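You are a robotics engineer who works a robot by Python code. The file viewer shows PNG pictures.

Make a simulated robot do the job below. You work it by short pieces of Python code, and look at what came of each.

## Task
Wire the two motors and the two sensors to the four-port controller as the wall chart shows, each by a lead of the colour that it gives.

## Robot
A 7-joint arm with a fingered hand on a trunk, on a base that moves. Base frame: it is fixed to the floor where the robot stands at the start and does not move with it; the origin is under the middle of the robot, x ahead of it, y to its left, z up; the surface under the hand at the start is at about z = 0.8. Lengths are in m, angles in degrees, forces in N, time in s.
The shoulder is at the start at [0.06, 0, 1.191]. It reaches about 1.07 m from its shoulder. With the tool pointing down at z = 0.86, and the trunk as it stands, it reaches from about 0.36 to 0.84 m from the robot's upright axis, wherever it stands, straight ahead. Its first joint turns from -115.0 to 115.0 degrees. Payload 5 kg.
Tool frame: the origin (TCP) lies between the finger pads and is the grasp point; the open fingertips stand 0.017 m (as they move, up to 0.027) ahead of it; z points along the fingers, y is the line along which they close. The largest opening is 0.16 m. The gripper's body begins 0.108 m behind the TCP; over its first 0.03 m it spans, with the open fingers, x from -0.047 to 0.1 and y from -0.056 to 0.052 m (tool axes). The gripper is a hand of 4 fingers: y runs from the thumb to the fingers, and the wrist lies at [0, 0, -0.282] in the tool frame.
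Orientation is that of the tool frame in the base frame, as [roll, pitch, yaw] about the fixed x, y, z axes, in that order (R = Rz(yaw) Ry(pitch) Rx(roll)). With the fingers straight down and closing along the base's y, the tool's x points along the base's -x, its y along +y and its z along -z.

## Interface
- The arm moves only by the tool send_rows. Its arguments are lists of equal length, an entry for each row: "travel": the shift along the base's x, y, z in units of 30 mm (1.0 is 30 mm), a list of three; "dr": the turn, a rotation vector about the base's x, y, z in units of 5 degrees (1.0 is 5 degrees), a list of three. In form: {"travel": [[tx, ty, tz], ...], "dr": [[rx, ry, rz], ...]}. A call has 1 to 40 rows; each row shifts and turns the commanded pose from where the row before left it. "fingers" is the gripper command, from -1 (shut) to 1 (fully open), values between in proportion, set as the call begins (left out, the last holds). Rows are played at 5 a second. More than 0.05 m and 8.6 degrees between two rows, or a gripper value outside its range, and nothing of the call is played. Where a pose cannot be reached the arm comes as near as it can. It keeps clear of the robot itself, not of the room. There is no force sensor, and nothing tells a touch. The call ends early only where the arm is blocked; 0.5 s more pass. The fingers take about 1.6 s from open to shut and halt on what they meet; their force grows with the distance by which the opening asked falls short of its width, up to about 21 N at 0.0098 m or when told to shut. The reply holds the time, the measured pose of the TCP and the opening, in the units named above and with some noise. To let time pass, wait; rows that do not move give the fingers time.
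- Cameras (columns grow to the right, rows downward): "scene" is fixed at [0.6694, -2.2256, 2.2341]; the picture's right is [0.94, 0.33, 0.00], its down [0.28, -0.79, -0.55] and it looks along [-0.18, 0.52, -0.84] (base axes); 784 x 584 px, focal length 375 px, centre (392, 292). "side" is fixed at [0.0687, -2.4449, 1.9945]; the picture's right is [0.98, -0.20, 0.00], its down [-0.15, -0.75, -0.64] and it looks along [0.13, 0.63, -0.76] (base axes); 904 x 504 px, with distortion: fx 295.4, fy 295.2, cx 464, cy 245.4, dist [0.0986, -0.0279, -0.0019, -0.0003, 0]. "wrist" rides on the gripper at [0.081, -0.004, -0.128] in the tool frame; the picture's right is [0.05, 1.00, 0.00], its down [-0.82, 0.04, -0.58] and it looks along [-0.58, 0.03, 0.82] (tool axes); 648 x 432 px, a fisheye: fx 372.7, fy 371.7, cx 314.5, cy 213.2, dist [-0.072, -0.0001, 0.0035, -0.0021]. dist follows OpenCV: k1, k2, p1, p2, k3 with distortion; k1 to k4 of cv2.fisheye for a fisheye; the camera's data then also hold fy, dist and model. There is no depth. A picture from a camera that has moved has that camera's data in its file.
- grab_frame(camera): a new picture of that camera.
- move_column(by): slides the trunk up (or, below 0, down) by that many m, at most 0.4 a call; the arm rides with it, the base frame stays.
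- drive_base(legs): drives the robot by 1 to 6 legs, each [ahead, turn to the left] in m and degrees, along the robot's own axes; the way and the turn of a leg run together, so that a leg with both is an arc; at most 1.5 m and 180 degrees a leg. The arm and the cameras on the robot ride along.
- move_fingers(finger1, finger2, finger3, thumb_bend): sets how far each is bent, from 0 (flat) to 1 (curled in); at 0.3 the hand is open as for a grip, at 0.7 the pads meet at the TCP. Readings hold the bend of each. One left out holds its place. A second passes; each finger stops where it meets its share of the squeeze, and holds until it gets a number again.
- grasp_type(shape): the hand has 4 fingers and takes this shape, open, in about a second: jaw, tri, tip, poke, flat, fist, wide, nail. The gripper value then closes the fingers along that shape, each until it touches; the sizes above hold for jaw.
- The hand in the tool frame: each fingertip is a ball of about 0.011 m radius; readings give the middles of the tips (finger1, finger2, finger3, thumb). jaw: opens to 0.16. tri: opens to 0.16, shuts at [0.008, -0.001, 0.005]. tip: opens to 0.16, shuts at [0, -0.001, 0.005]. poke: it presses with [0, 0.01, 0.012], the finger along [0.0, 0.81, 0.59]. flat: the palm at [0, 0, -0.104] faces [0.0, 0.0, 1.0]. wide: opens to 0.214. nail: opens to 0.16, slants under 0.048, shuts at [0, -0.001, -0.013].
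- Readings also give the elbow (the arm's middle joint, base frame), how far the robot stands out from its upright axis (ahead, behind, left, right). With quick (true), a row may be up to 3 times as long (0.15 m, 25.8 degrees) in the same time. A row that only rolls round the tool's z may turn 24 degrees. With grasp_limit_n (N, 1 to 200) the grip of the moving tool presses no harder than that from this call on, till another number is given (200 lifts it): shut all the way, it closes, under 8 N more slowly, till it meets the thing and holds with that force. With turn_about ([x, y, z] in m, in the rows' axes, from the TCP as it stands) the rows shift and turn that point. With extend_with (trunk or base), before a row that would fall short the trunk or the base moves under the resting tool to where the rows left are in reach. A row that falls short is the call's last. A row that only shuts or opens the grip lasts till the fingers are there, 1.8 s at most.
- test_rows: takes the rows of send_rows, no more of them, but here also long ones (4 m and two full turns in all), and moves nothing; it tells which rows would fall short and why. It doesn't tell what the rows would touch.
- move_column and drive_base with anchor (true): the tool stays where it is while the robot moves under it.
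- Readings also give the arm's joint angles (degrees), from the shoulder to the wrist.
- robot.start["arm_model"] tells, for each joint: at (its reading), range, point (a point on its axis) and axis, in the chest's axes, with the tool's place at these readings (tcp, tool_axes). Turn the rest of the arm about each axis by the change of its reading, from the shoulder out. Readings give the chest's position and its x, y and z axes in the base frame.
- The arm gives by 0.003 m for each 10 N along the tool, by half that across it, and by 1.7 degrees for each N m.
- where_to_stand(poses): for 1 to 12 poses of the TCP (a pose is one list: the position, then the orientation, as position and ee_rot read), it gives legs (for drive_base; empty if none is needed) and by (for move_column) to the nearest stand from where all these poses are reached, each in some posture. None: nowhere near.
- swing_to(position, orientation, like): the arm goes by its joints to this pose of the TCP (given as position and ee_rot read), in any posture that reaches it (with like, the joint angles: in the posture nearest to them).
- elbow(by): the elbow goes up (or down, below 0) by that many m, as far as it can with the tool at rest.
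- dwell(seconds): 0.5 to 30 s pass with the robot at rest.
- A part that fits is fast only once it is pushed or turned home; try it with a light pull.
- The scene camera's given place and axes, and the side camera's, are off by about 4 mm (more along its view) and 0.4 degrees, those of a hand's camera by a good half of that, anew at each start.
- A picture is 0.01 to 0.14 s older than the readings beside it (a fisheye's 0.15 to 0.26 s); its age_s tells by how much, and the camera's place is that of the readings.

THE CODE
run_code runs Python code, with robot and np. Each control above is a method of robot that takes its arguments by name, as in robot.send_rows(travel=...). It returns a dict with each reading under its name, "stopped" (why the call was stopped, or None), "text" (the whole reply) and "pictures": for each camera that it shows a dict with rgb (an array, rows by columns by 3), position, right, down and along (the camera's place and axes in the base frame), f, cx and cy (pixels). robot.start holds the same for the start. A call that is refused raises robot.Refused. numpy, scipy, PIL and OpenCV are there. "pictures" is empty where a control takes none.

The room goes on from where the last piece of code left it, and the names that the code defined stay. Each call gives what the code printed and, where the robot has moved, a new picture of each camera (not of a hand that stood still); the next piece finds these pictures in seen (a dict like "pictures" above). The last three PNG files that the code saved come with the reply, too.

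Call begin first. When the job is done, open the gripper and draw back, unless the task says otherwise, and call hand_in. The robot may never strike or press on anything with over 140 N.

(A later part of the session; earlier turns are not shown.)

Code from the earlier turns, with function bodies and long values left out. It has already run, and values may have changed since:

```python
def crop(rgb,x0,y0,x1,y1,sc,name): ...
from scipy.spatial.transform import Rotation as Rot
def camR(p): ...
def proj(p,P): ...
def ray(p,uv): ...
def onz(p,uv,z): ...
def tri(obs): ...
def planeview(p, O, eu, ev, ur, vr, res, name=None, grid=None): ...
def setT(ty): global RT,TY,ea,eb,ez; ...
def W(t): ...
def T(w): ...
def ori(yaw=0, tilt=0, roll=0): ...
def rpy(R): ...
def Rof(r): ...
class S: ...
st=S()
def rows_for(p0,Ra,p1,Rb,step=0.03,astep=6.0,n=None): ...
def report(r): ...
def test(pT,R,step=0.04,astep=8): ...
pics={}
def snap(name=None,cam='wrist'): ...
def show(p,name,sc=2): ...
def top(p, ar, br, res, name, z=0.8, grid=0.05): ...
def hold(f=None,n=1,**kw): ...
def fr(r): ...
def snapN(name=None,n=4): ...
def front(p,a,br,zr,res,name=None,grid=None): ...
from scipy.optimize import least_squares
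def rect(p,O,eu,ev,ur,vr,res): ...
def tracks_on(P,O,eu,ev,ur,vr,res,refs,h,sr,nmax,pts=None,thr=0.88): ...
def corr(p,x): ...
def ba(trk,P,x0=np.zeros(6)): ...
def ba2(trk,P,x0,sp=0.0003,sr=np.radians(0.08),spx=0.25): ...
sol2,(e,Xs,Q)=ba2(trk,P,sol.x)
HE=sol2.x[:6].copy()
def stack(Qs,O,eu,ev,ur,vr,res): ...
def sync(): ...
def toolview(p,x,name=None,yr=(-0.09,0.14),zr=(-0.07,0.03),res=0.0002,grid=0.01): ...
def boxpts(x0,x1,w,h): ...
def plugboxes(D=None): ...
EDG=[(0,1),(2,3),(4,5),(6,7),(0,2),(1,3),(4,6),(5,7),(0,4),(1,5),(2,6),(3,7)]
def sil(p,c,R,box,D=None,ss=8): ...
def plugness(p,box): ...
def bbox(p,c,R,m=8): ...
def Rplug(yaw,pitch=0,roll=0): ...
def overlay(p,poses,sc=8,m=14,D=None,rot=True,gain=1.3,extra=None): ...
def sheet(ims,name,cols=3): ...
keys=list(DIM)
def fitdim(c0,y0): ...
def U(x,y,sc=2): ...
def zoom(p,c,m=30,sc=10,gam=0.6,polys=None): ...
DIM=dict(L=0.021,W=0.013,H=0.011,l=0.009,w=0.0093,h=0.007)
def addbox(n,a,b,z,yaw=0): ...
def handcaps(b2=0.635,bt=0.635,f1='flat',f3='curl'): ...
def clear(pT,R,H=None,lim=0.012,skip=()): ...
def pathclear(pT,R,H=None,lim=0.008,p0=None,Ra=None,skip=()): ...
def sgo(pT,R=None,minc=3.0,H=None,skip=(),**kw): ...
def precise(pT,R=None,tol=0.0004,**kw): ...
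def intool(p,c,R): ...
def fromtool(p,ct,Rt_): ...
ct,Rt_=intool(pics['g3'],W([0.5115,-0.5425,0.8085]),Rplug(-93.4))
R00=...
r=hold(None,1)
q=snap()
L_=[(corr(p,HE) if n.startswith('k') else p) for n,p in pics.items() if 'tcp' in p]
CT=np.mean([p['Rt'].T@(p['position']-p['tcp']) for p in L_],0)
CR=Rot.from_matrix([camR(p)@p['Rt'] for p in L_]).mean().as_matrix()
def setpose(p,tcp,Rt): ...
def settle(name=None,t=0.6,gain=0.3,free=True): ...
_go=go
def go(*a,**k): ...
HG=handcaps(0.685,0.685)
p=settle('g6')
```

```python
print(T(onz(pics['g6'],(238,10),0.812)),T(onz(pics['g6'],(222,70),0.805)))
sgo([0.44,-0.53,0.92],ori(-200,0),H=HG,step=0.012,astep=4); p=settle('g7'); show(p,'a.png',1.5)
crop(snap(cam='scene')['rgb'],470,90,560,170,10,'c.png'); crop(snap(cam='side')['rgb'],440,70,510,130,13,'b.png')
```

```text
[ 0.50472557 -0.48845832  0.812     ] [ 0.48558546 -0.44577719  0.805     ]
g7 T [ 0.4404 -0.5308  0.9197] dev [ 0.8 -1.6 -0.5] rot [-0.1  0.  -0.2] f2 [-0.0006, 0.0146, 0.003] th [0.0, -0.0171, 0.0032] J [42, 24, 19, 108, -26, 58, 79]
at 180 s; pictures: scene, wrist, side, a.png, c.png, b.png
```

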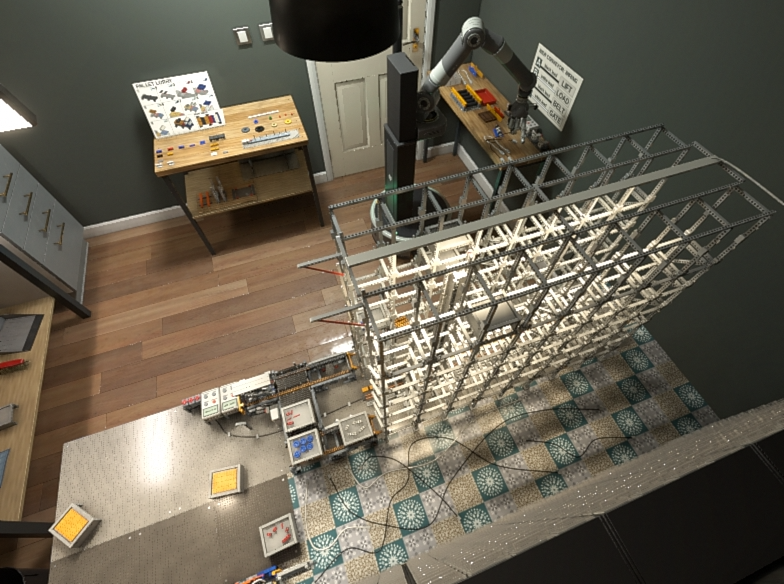

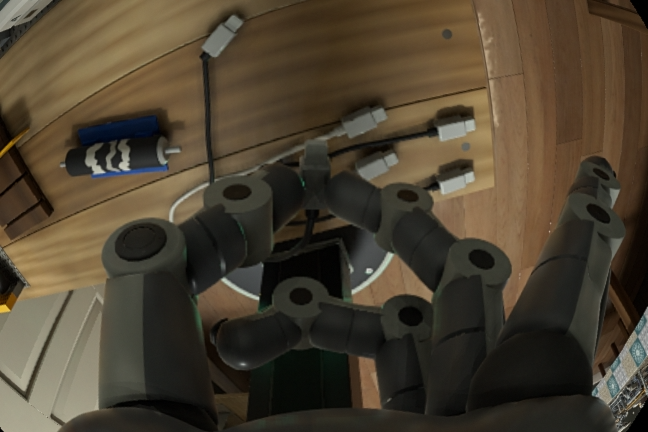

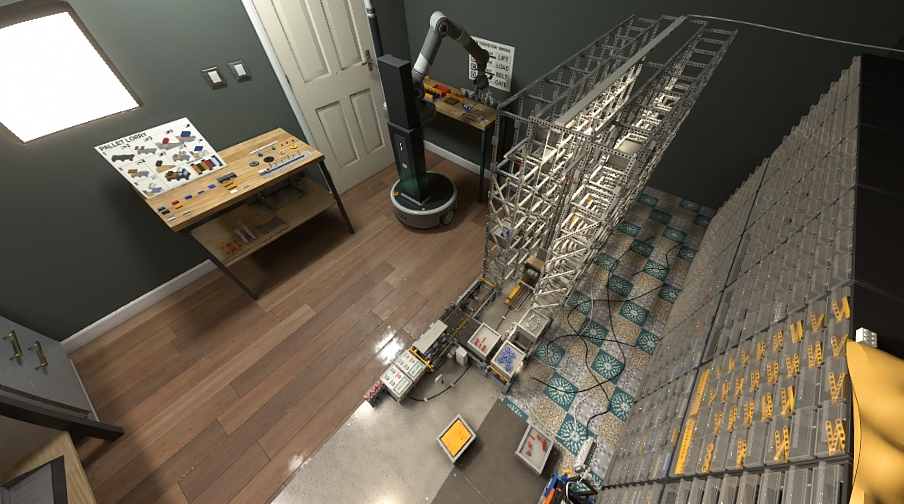

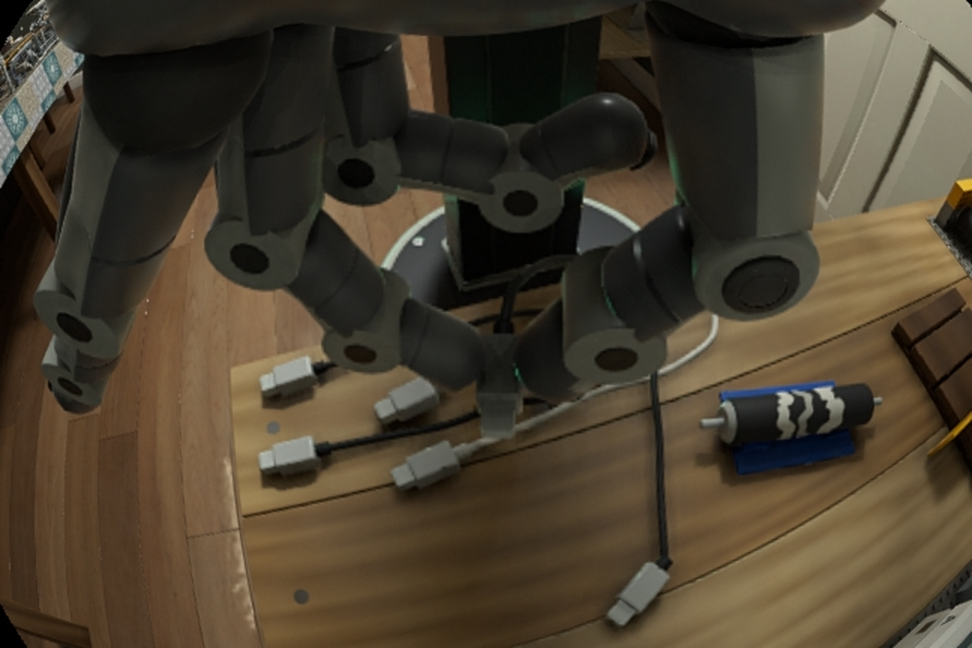

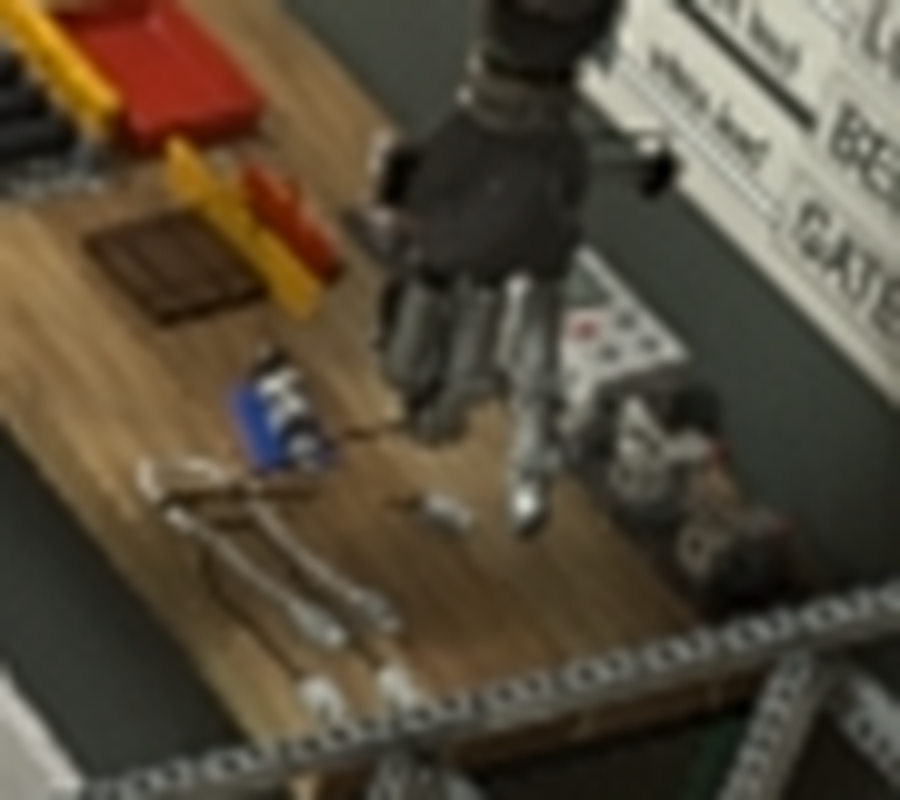

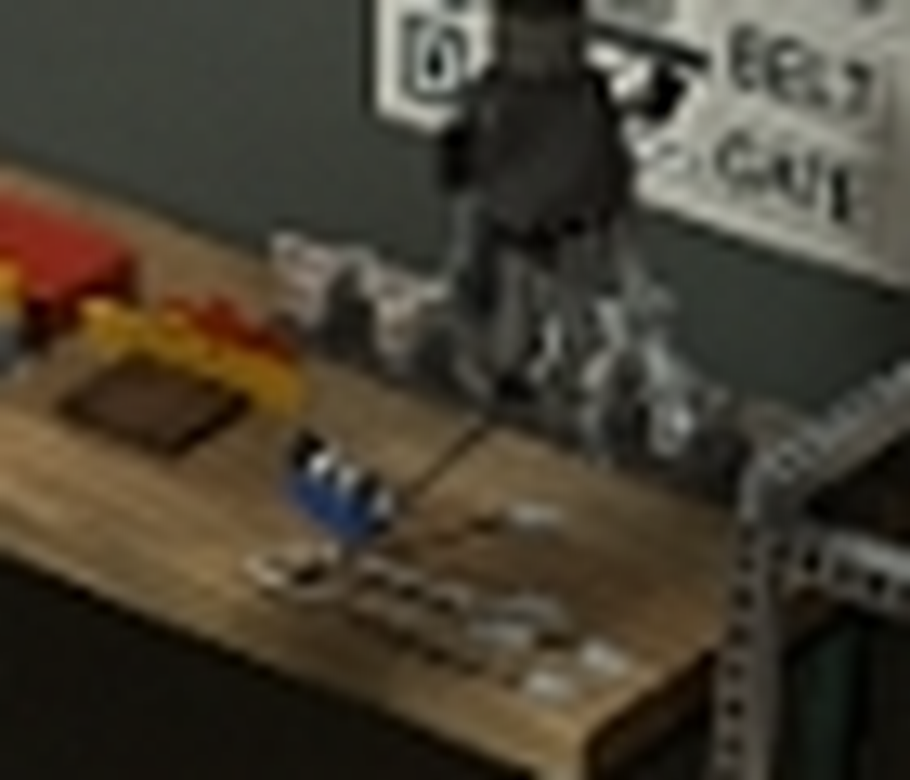

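```python
sgo([0.51,-0.555,0.86],ori(-190,0),H=HG,step=0.008,astep=4); p=settle('g8'); show(p,'a.png',1.5)
sgo([0.51,-0.555,0.8195],H=HG,step=0.005,minc=0); p=settle('g9')
r=robot.move_fingers(finger2=0.635,thumb_bend=0.635); p=settle('g10',1.0)
sgo([0.51,-0.555,0.90],minc=0,step=0.015); p=settle('g11'); show(p,'b.png',1.5)
```

```text
g8 T [ 0.5104 -0.555   0.8597] dev [ 0.8  0.1 -0.7] rot [-0.  -0.1  0.1] f2 [-0.0006, 0.0146, 0.003] th [0.0, -0.0171, 0.0032] J [40, 39, 20, 95, -32, 57, 72]
clear {'f2/table': 1.5, 'th/table': 1.5}
g9 T [ 0.5102 -0.5551  0.8197] dev [ 0.4 -0.1  0.5] rot [-0.  -0.   0.1] f2 [-0.0006, 0.0146, 0.003] th [0.0, -0.0171, 0.0032] J [39, 42, 18, 95, -31, 52, 75]
g10 T [ 0.5103 -0.5551  0.8198] dev [ 0.3 -0.1  0.3] rot [-0. -0.  0.] f2 [0.0001, 0.0243, 0.0062] th [0.0005, -0.0276, 0.0046] J [39, 42, 18, 95, -31, 52, 75]
clear {'f2/table': 1.6, 'th/table': 1.6}
g11 T [ 0.5108 -0.5549  0.8998] dev [ 1.7  0.3 -0.4] rot [-0.  -0.1  0. ] f2 [0.0001, 0.0243, 0.0062] th [0.0005, -0.0276, 0.0046] J [41, 35, 21, 94, -32, 62, 70]
at 191 s; pictures: scene, wrist, side, a.png, b.png
```

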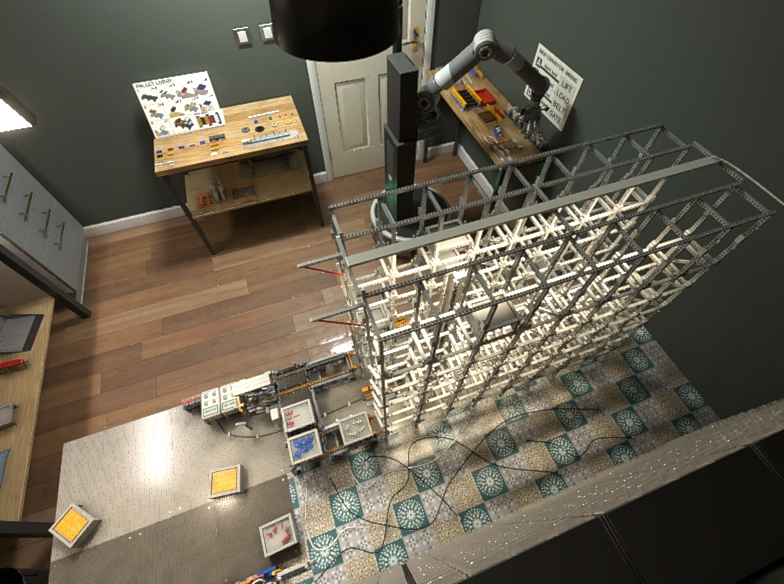

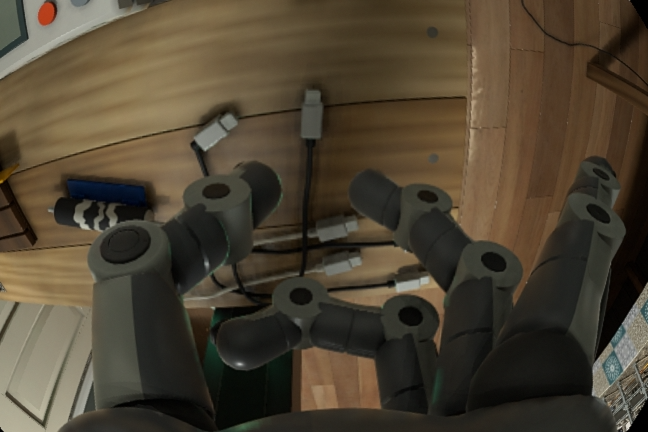

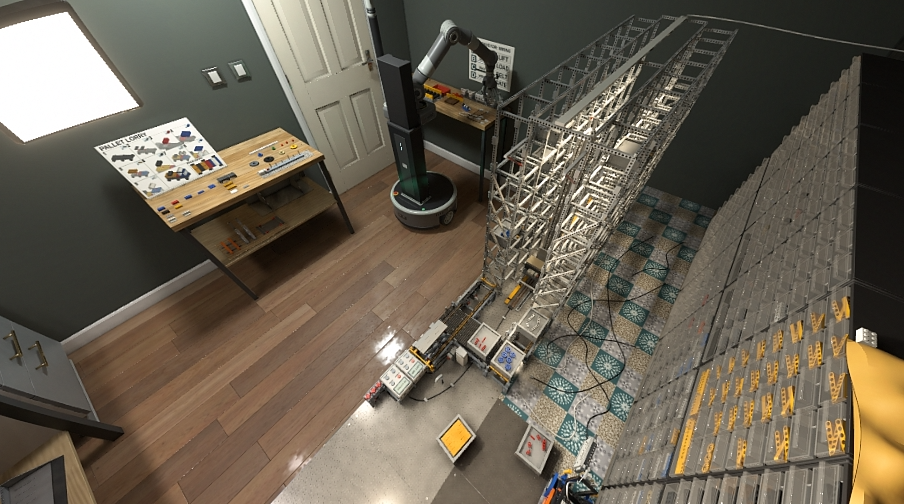

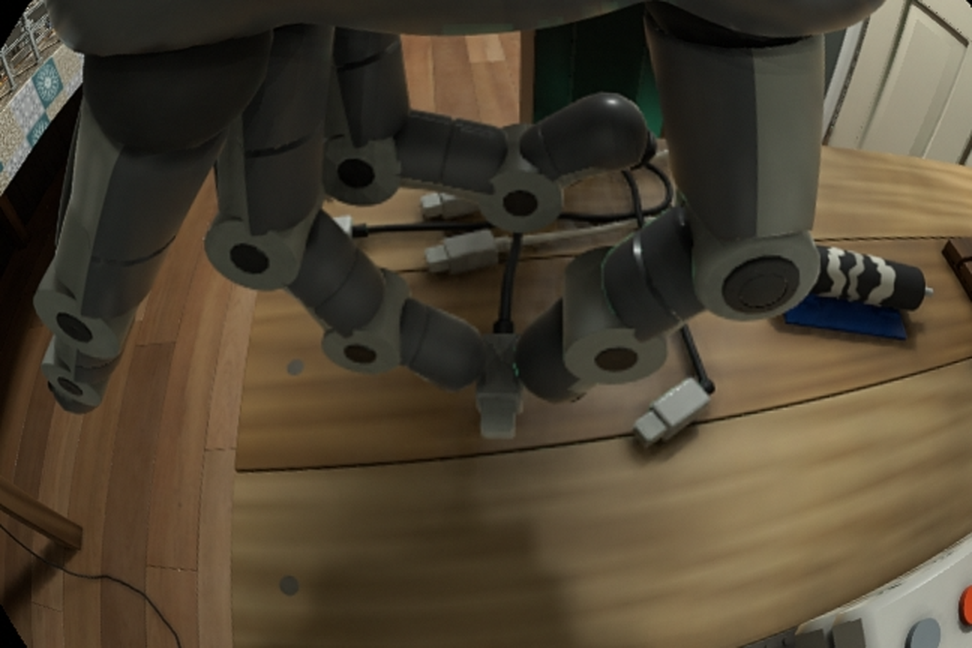

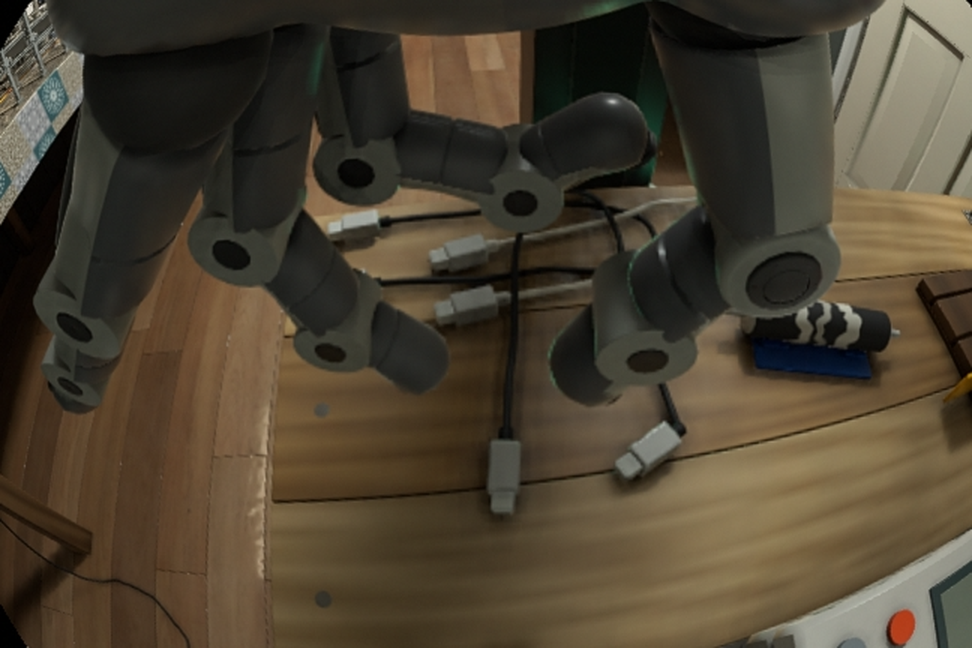

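```python
sgo([0.47,-0.53,0.96],ori(-100,0)); sgo([0.48,-0.53,0.90],ori(-60,10)); p=settle('h1')
sgo([0.50,-0.53,0.88],ori(-10,15)); p=settle('h2'); show(p,'a.png',1.5)
top(p,(0.46,0.56),(-0.59,-0.45),0.00015,'b.png',z=0.814,grid=0.01)
sheet([zoom(pics[n],W([0.505,-0.49,0.81]),36,9) for n in ['g8','g11','h1','h2']],'c.png',2)
```

```text
h1 T [ 0.4808 -0.5298  0.8999] dev [ 1.5  0.5 -0.2] rot [ 0.   0.  -0.1] f2 [0.0001, 0.0243, 0.0062] th [0.0005, -0.0276, 0.0046] J [54, 31, 41, 109, -53, 53, -33]
h2 T [ 0.5005 -0.5298  0.8798] dev [ 1.1  0.5 -0.3] rot [-0.  -0.1 -0. ] f2 [0.0001, 0.0243, 0.0062] th [0.0005, -0.0276, 0.0046] J [68, 37, 52, 113, -58, 41, -77]
at 200 s; pictures: scene, wrist, side, a.png, b.png, c.png
```

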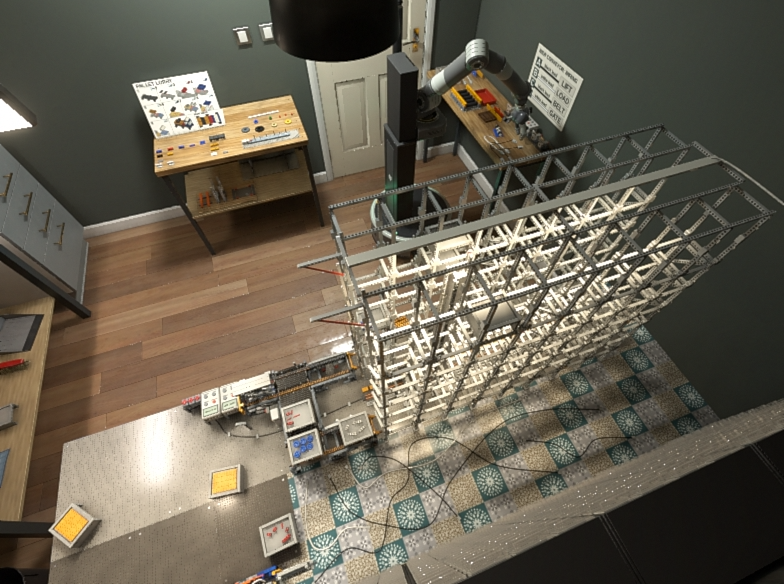

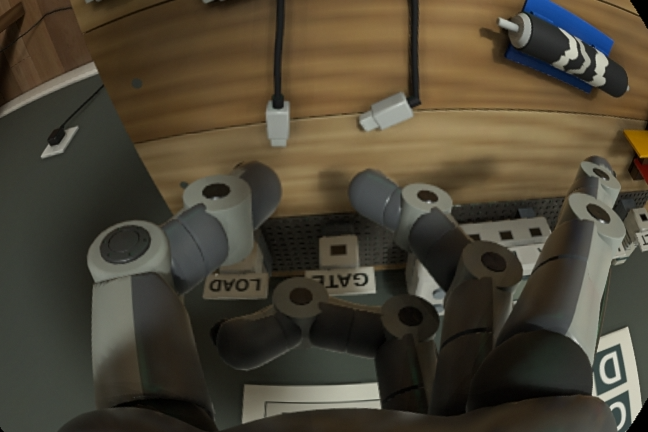

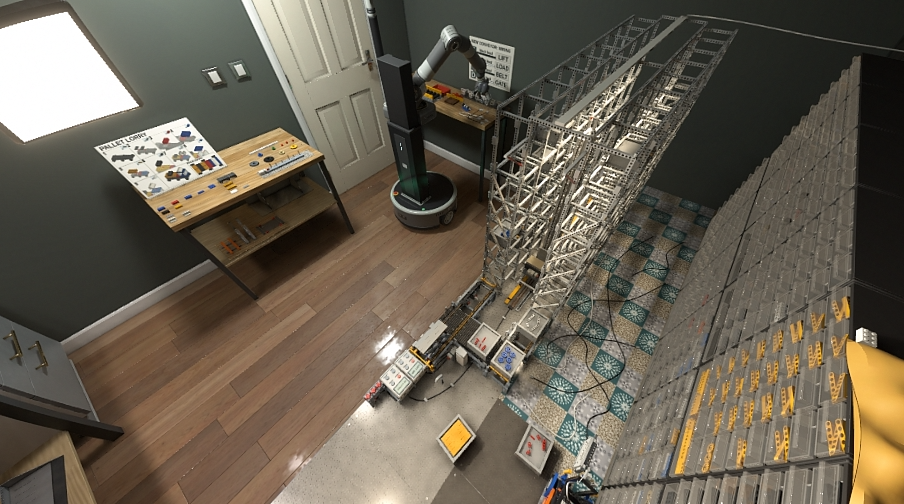

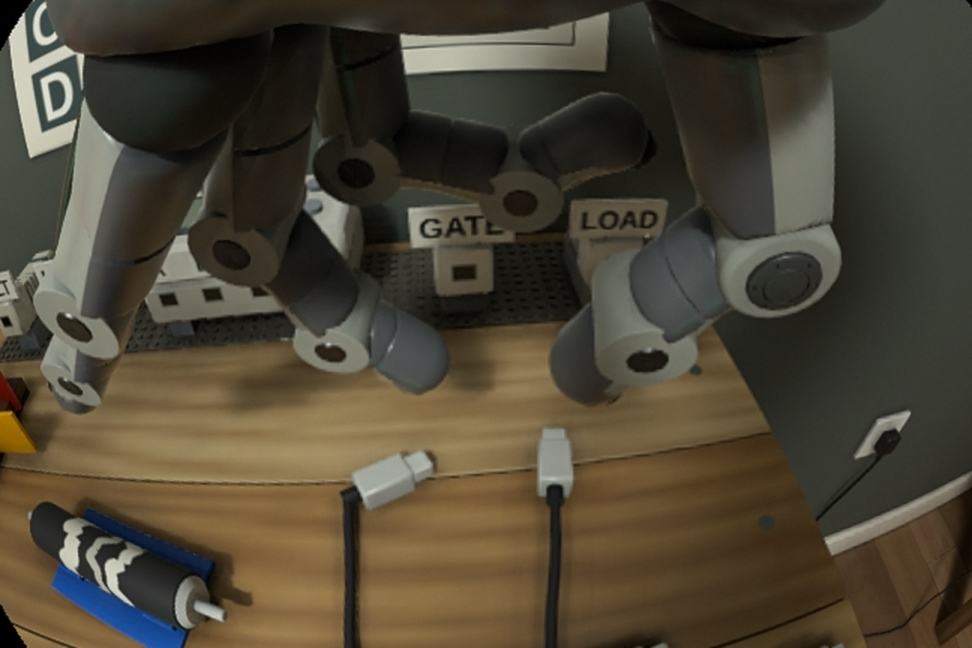

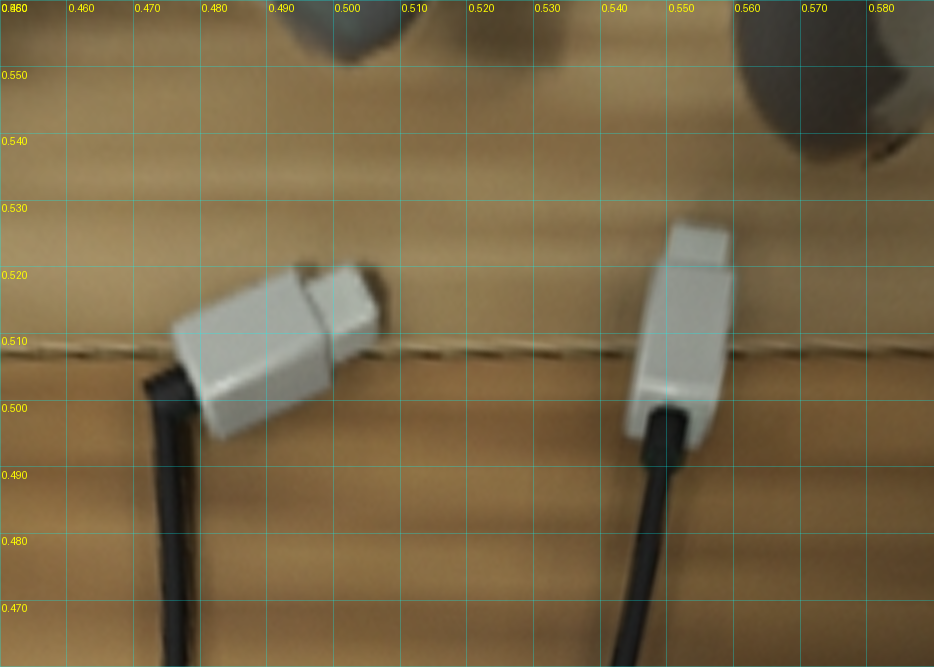

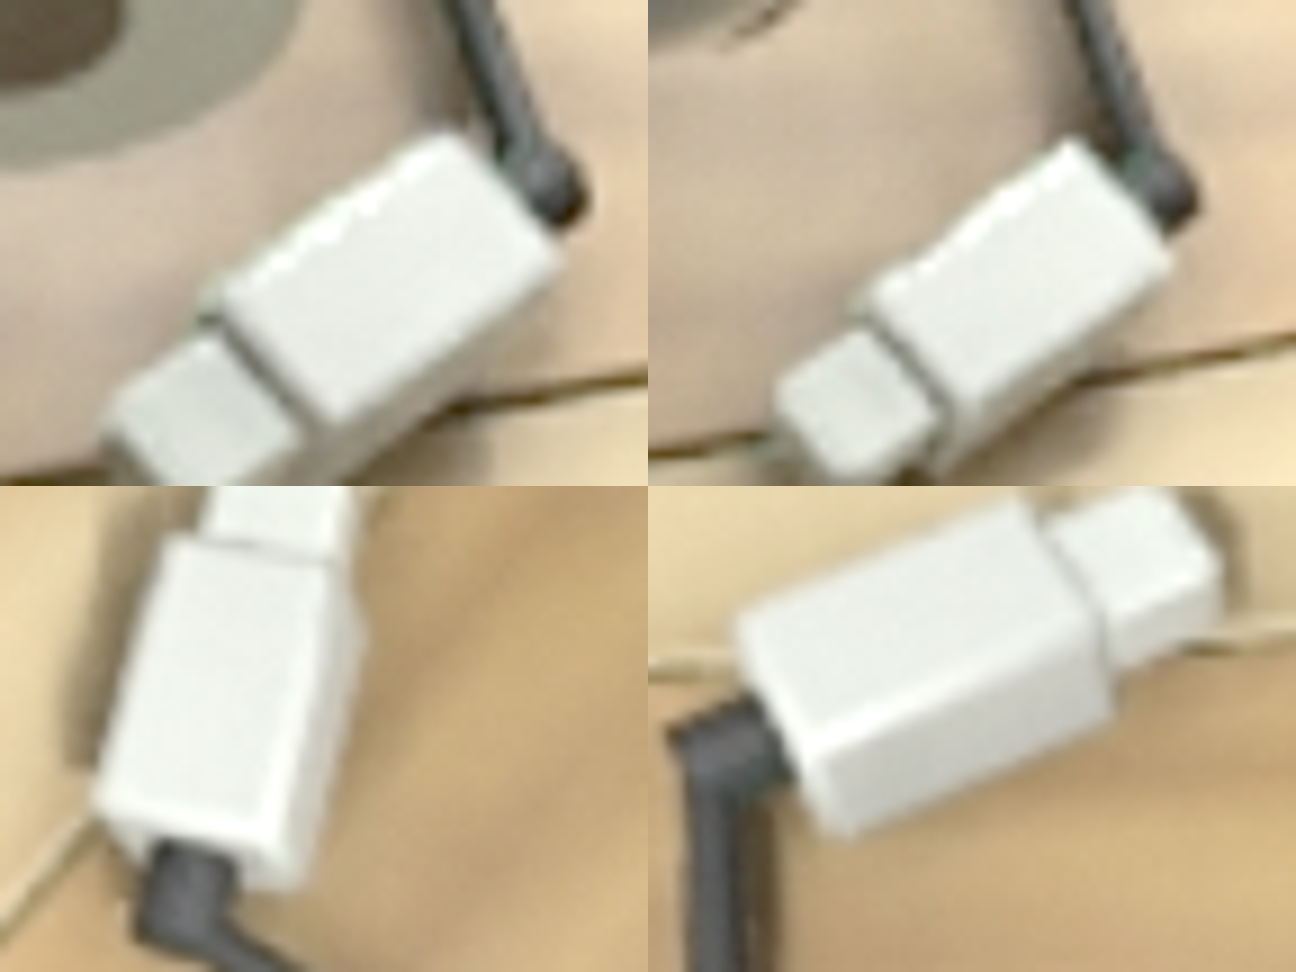

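```python
from scipy.ndimage import map_coordinates
def edge_samples(D):
    out=[]
    for bi,B in enumerate(plugboxes(D)):
        for (i,j) in EDG:
            if bi==1 and i<4 and j<4: continue
            n=max(4,int(np.linalg.norm(B[j]-B[i])/0.0007)); ts=np.linspace(0.14,0.86,n)
            parts=np.array_split(ts,2) if n>10 else [ts]
            for t in parts: out.append((bi,i,j,t))
    return out
def raybox(o,X,lo,hi):
    d=X-o; 
    with np.errstate(divide='ignore',invalid='ignore'):
        t1=(lo-o)/d; t2=(hi-o)/d
    tn=np.minimum(t1,t2).max(1); tf=np.maximum(t1,t2).min(1)
    return (tn<tf)&(tn<1)
def measure_edges(p,c,R,D,sr,balls=None,ES=None):
    BB=plugboxes(D); o=R.T@(p['position']-c); img=np.sqrt(p['rgb'].astype(np.float32))*16; out=[]
    for (bi,i,j,t) in ES or edge_samples(D):
        B=BB[bi]; X=B[i]+t[:,None]*(B[j]-B[i]); vis=np.ones(len(X),bool); e=0.0002
        for Bq in BB: vis&=~raybox(o,X,Bq.min(0)+e,Bq.max(0)-e)
        vis&=~raybox(o,X,np.array([-D['L']/2-0.012,-0.0038,-0.0038]),np.array([-D['L']/2,0.0038,0.0038]))
        Xw=X@R.T+c
        for bc,br in balls or []:
            d=Xw-p['position']; Ld=np.linalg.norm(d,axis=1); d/=Ld[:,None]; v=bc-p['position']; s_=d@v
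            vis&=~(np.linalg.norm(v-s_[:,None]*d,axis=1)<br)
        if vis.sum()<3: continue
        # silhouette or inner edge
        ax=[k for k in range(3) if B[i][k]==B[j][k]]; cen=B.mean(0)
        ff=[np.sign(B[i][k]-cen[k])*(o[k]-B[i][k])/np.linalg.norm(o-B[i]) for k in ax]; issil=not(ff[0]>0 and ff[1]>0)
        if not issil and min(ff)<0.2: continue
        uv=proj(p,Xw[vis]); tg=uv[-1]-uv[0]
        if np.linalg.norm(tg)<2.0: continue
        tg/=np.linalg.norm(tg); nr=np.array([-tg[1],tg[0]]); ss=np.arange(-sr-1,sr+1.01,0.25)
        q=uv[:,None,:]+ss[None,:,None]*nr
        if q[...,0].min()<0 or q[...,1].min()<0 or q[...,0].max()>647 or q[...,1].max()>431: continue
        prof=np.stack([map_coordinates(img[...,k],[q[...,1],q[...,0]],order=1).mean(0) for k in range(3)],1)
        g=np.linalg.norm(prof[8:]-prof[:-8],axis=1); s2=ss[4:-4]; k=np.argmax(g*np.exp(-0.5*(s2/(sr*1.2))**2))
        while 0<k<len(g)-1 and max(g[k-1],g[k+1])>g[k]: k+=1 if g[k+1]>g[k-1] else -1
        if k==0 or k==len(g)-1 or g[k]<6: continue
        off=s2[k]+0.25*0.5*(g[k-1]-g[k+1])/(g[k-1]-2*g[k]+g[k+1])
        out.append(dict(e=(bi,i,j,t[vis].mean()),nr=nr,d=proj(p,(B[i]+t[vis].mean()*(B[j]-B[i]))@R.T+c)@nr+off,w=min(1,g[k]/25)*np.sqrt(vis.sum()/8)*(1 if issil else 0.5),off=off))
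    return out
def edge_res(p,c,R,D,M):
    BB=plugboxes(D)
    if not M: return np.zeros(0)
    X=np.array([BB[m['e'][0]][m['e'][1]]*(1-m['e'][3])+BB[m['e'][0]][m['e'][2]]*m['e'][3] for m in M])
    uv=proj(p,X@R.T+c)
    return np.array([(u@m['nr']-m['d'])*m['w'] for u,m in zip(uv,M)])
def fitplug(views,x0,sig=(3,3,0.3,6,1,1),dims=False,shift=0.5,srs=(5,3,2,1.5),balls=None,verbose=True):
    # x = a,b,z (mm), yaw,pitch,roll (deg), in bench axes
    x0=np.array(x0,float); nv=len(views); d0=np.array([DIM[k]*1000 for k in keys])
    x=np.r_[x0,d0,np.zeros(3*nv)]; S_=np.r_[sig,[2 if dims else 1e-3]*6,[shift]*3*nv]; xp=x.copy()
    def pose(x,k): return W((x[:3]+x[12+3*k:15+3*k])/1000),Rplug(*x[3:6]),dict(zip(keys,x[6:12]/1000))
    for sr in srs:
        Ms=[measure_edges(p,*pose(x,k),sr,balls) for k,p in enumerate(views)]
        def f(x):
            r=np.concatenate([edge_res(p,*pose(x,k),Ms[k]) for k,p in enumerate(views)])/0.5
            r=np.sign(r)*np.sqrt(2*np.log1p(r*r/2)) if sr<4 else r/np.sqrt(1+np.abs(r)/2)
            return np.r_[r,(x-xp)/S_]
        s_=least_squares(f,x,x_scale=S_.clip(1e-3,1),diff_step=None); x=s_.x
    n=sum(len(m) for m in Ms)
    if verbose: print('fit',np.round(x[:6],2),'dims',np.round(x[6:12],2) if dims else '','n',n,'rms',round(float(np.sqrt(np.mean(s_.fun[:n]**2))*0.5),2),'sd',np.round(np.sqrt(np.diag(np.linalg.inv(s_.jac.T@s_.jac)))[:6],2))
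    fitplug.poses=[pose(x,k) for k in range(nv)]
    return x
for vs,x0 in [([pics['p1'],pics['g1']]+[Q[n] for n in ['k1','k3','k4','k5','k9']],[511,-542.1,809,-93.4,0,0]),
  ([pics['p1'],pics['g1']]+[Q[n] for n in ['k1','k3','k4','k5','k9']],[556.4,-545.4,809,-93.4,0,0]),
  ([pics[n] for n in ['g11','h1','h2']],[510,-552.5,809,-8,0,0]),([pics[n] for n in ['g8','g11','h1','h2']],[510.5,-487.5,809,-66,0,0])]:
    x=fitplug(vs,x0,sig=(3,3,3,6,4,8),dims=True)
    if x0[0]==510: ims=[overlay(p,[ps[:2]],D=ps[2],sc=7,m=9) for p,ps in zip(vs,fitplug.poses)]; xP2=x[:6].copy()
ims+=[overlay(p,[ps[:2]],D=ps[2],sc=7,m=9) for p,ps in zip(vs,fitplug.poses)][1:]; xP1=x[:6].copy()
sheet(ims,'a.png')
```

```text
fit [ 5.1135e+02 -5.4185e+02  8.0859e+02 -9.3790e+01 -3.2000e-01  1.7200e+00] dims [21.22 12.98  9.97  9.19  9.34  5.89] n 140 rms 0.26 sd [0.26 0.24 0.45 0.31 0.63 0.77]
fit [ 5.5666e+02 -5.4500e+02  8.0870e+02 -9.4220e+01  3.4000e-01  4.9000e-01] dims [21.09 12.89  9.99  9.    9.34  6.07] n 137 rms 0.31 sd [0.32 0.24 0.46 0.46 0.74 0.87]
fit [ 509.67 -553.3   808.44   -9.19   -1.6    -2.43] dims [21.15 12.69 10.55  8.9   9.37  5.98] n 54 rms 0.28 sd [0.39 0.33 0.69 0.43 1.4  0.82]
fit [ 510.61 -486.86  808.43  -64.08   -1.62    1.01] dims [20.35 12.65  9.87  9.74  9.16  5.87] n 74 rms 0.32 sd [0.29 0.29 0.56 0.42 0.97 1.16]
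at 200 s; pictures: a.png
```

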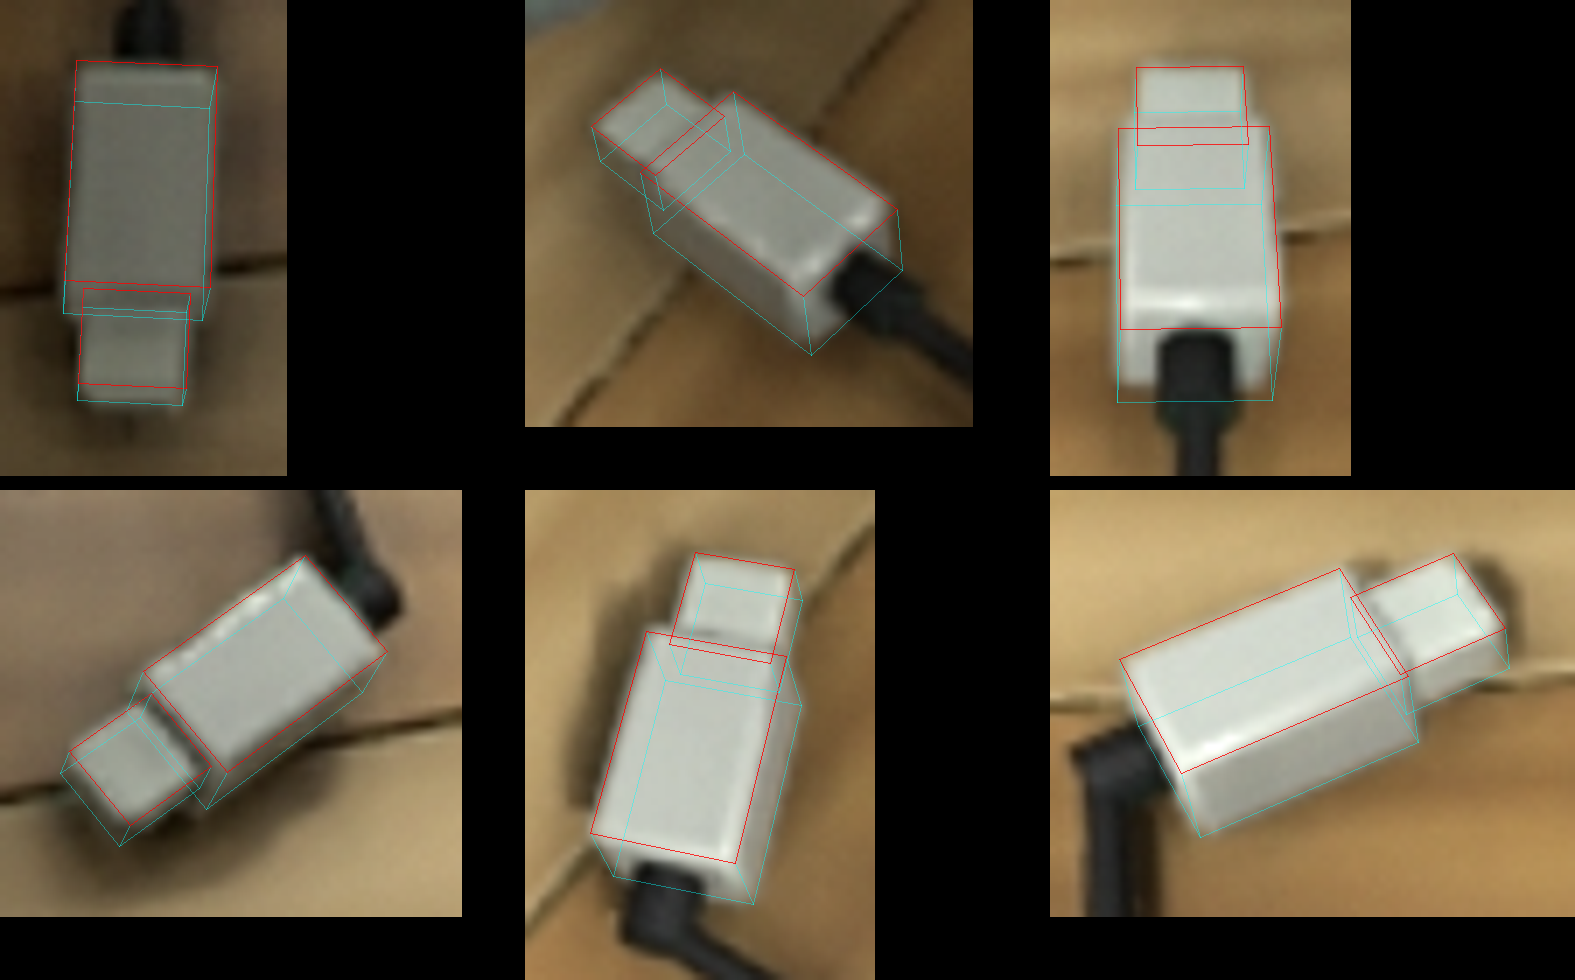

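```python
DIM=dict(L=0.0211,W=0.0129,H=0.0101,l=0.009,w=0.0093,h=0.006); ZPL=808.5
def grasp_pose(x,back=0.006,tilt=15,dyaw=0,roll=0,zg=0.8137,side=0.0,rev=False):
    Rp=Rplug(x[3]); g=T(W(np.array(x[:3])/1000)+Rp@np.array([-back,side,0])); g[2]=zg
    R=ori(x[3]+dyaw+(180 if rev else 0),tilt,roll)
    return g-T(R@np.array([0,0,0.005])),R
def balls_of(p,tips=None):
    t=p['tips'] if tips is None else tips
    return [(p['tcp']+p['Rt']@t[1],0.0125),(p['tcp']+p['Rt']@t[3],0.014)]
x=fitplug([pics[n] for n in ['g11','h1','h2']],[509.7,-553.3,ZPL,-9,0,0])
Pg,Rg=grasp_pose(x); print(Pg,clear(Pg,Rg))
sgo(Pg+[0,0,0.022],Rg,step=0.015); p=settle('i1')
x=fitplug([p],np.r_[x[:2],ZPL,x[3],0,0],shift=1e-3); Pg,Rg=grasp_pose(x)
sgo(Pg,Rg,minc=0,step=0.005); p=settle('i2')
x2=fitplug([p],np.r_[x[:2],ZPL,x[3],0,0],shift=1e-3,balls=balls_of(p)); ims=[overlay(p,[fitplug.poses[0][:2]],sc=6,m=22,gain=1.6)]
r=robot.move_fingers(finger2=0.75,thumb_bend=0.75); p=settle('i3',1.0)
x3=fitplug([p],np.r_[x2[:2],ZPL,x2[3],0,0],shift=1e-3,sig=(3,3,0.5,6,4,4),balls=balls_of(p)); ims+=[overlay(p,[fitplug.poses[0][:2]],sc=6,m=22,gain=1.6)]
held=intool(p,*fitplug.poses[0][:2]); print(held[0])
sgo(Pg+[0,0,0.04],minc=0,step=0.005); p=settle('i4')
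ims+=[overlay(p,[fromtool(p,*held)],sc=6,m=22,gain=1.6)]; sheet(ims,'a.png')
```

```text
fit [ 5.0965e+02 -5.5330e+02  8.0847e+02 -9.3300e+00 -1.1400e+00 -3.5000e-01] dims  n 55 rms 0.32 sd [0.35 0.31 0.27 0.42 0.69 0.65]
[ 0.50245681 -0.55211361  0.81852963] {'f2/table': 0.7, 'th/table': 0.7, 'f1/roller': 5.5}
i1 T [ 0.502  -0.5521  0.8408] dev [-0.8 -0.   0.6] rot [-0.1 -0.1 -0.2] f2 [0.0001, 0.0243, 0.0062] th [0.0005, -0.0276, 0.0046] J [67, 42, 49, 112, -62, 38, -75]
fit [ 5.0882e+02 -5.5305e+02  8.0838e+02 -9.3500e+00 -1.0000e+00 -1.6000e-01] dims  n 20 rms 0.38 sd [0.37 0.09 0.29 0.45 0.7  0.7 ]
clear {'f1/roller': 4.7, 'f2/table': 0.7, 'th/table': 0.7}
i2 T [ 0.5021 -0.5512  0.8191] dev [0.9 1.3 1.2] rot [-0.2 -0.   0.4] f2 [0.0001, 0.0243, 0.0062] th [0.0005, -0.0276, 0.0046] J [65, 44, 46, 111, -64, 36, -73]
fit [ 5.0710e+02 -5.5260e+02  8.0835e+02 -9.9700e+00 -8.4000e-01  2.4000e-01] dims  n 19 rms 0.35 sd [0.41 0.09 0.29 0.42 0.63 0.66]
i3 T [ 0.502  -0.5509  0.8193] dev [0.3 1.2 0.7] rot [0.  0.  0.2] f2 [0.0003, 0.0138, 0.0028] th [-0.0001, -0.0164, 0.0032] J [65, 44, 46, 111, -64, 36, -73]
fit [ 507.83 -552.95  808.6    -7.09    3.02   -1.  ] dims  n 11 rms 0.22 sd [0.61 0.16 0.49 0.66 0.95 2.87]
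[-0.00308215 -0.00113525  0.01185608]
clear {'f2/table': 1.1, 'th/table': 1.0, 'f1/roller': 4.7}
i4 T [ 0.5013 -0.5521  0.8584] dev [-0.7 -0.5 -0.4] rot [-0.   0.1  0.2] f2 [0.0003, 0.011, 0.003] th [0.0002, -0.0131, 0.0013] J [68, 41, 50, 111, -60, 40, -78]
at 208 s; pictures: scene, wrist, side, a.png
```

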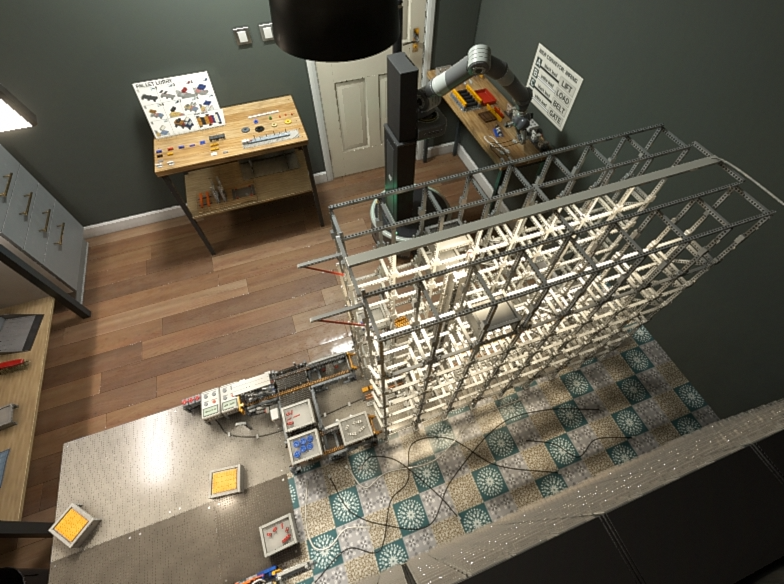

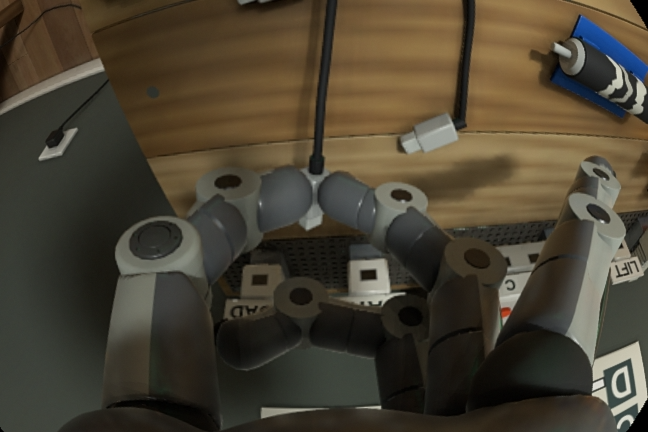

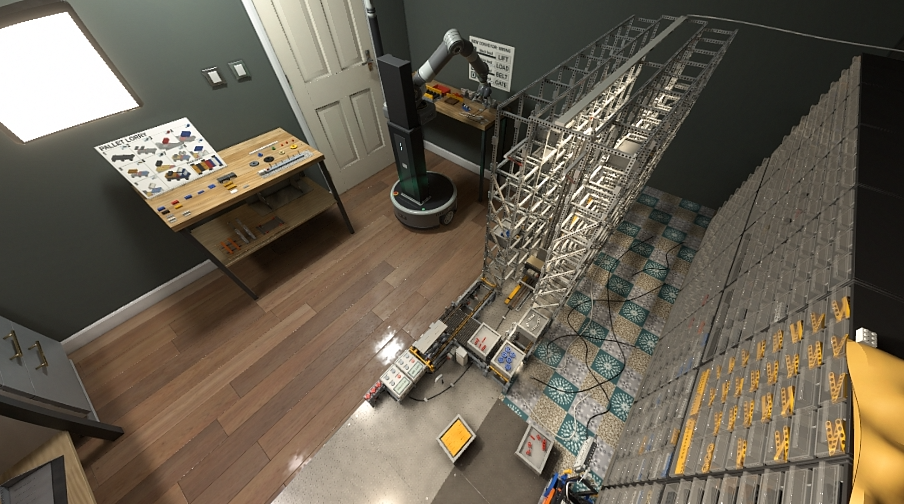

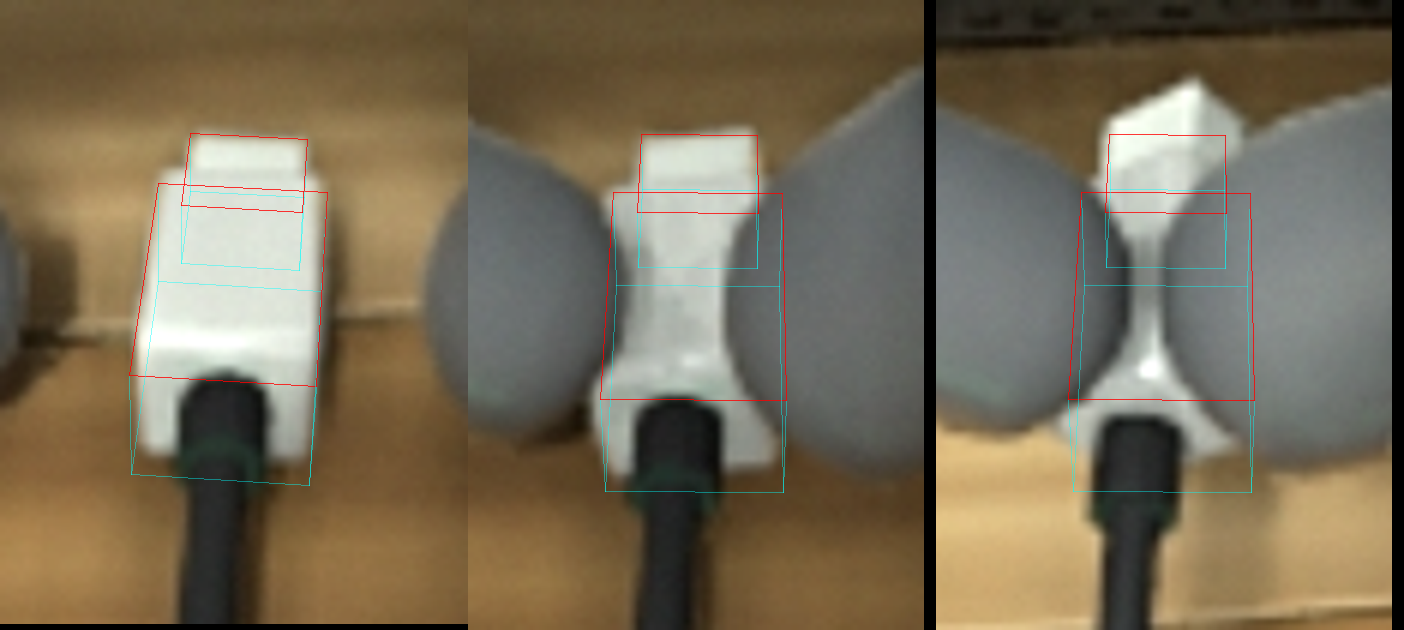

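```python
def oriL(yaw,tilt,roll): return ori(yaw,tilt,roll)
Rr=ori(x[3],15,14); print('f1 tip',T(Rr@np.array([0.03,0.126,-0.017])))
sgo(Pg+[0,0,0.03],Rr,step=0.005,astep=3)
sgo(Pg+[0,0,0.0045],Rr,step=0.004,minc=-1); p=settle('i5'); ims=[zoom(p,p['tcp']+p['Rt']@np.array([0,0,0.01]),40,7)]
r=robot.move_fingers(finger2=0.635,thumb_bend=0.635); p=settle('i6',1.0); ims+=[zoom(p,p['tcp']+p['Rt']@np.array([0,0,0.01]),40,7)]
sgo(Pg+[0,0,0.03],Rr,minc=-3,step=0.008); sgo(Pg+[0,0,0.035],Rg); p=settle('i7'); ims+=[zoom(p,W(x[:3]/1000),40,7)]
sheet(ims,'a.png')
```

```text
f1 tip [-0.01340779  0.12398985  0.0388812 ]
clear {'th/table': -0.9}
i5 T [ 0.501  -0.5519  0.8233] dev [-1.2 -0.2  0.5] rot [-0.2 -0.  -0.2] f2 [0.0003, 0.011, 0.003] th [0.0002, -0.0131, 0.0013] J [77, 53, 56, 107, -52, 40, -91]
i6 T [ 0.5009 -0.552   0.8234] dev [-0.8 -0.1  0.4] rot [-0.2 -0.  -0.1] f2 [-0.0015, 0.024, 0.0062] th [0.0, -0.0207, 0.0026] J [77, 53, 56, 107, -52, 40, -91]
clear {'th/table': -0.7}
i7 T [ 0.5019 -0.5521  0.8537] dev [ 0.6 -0.5  0.3] rot [ 0.3  0.1 -0.1] f2 [-0.0015, 0.024, 0.0062] th [-0.0003, -0.0222, 0.0018] J [68, 42, 50, 111, -60, 40, -78]
at 217 s; pictures: scene, wrist, side, a.png
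```

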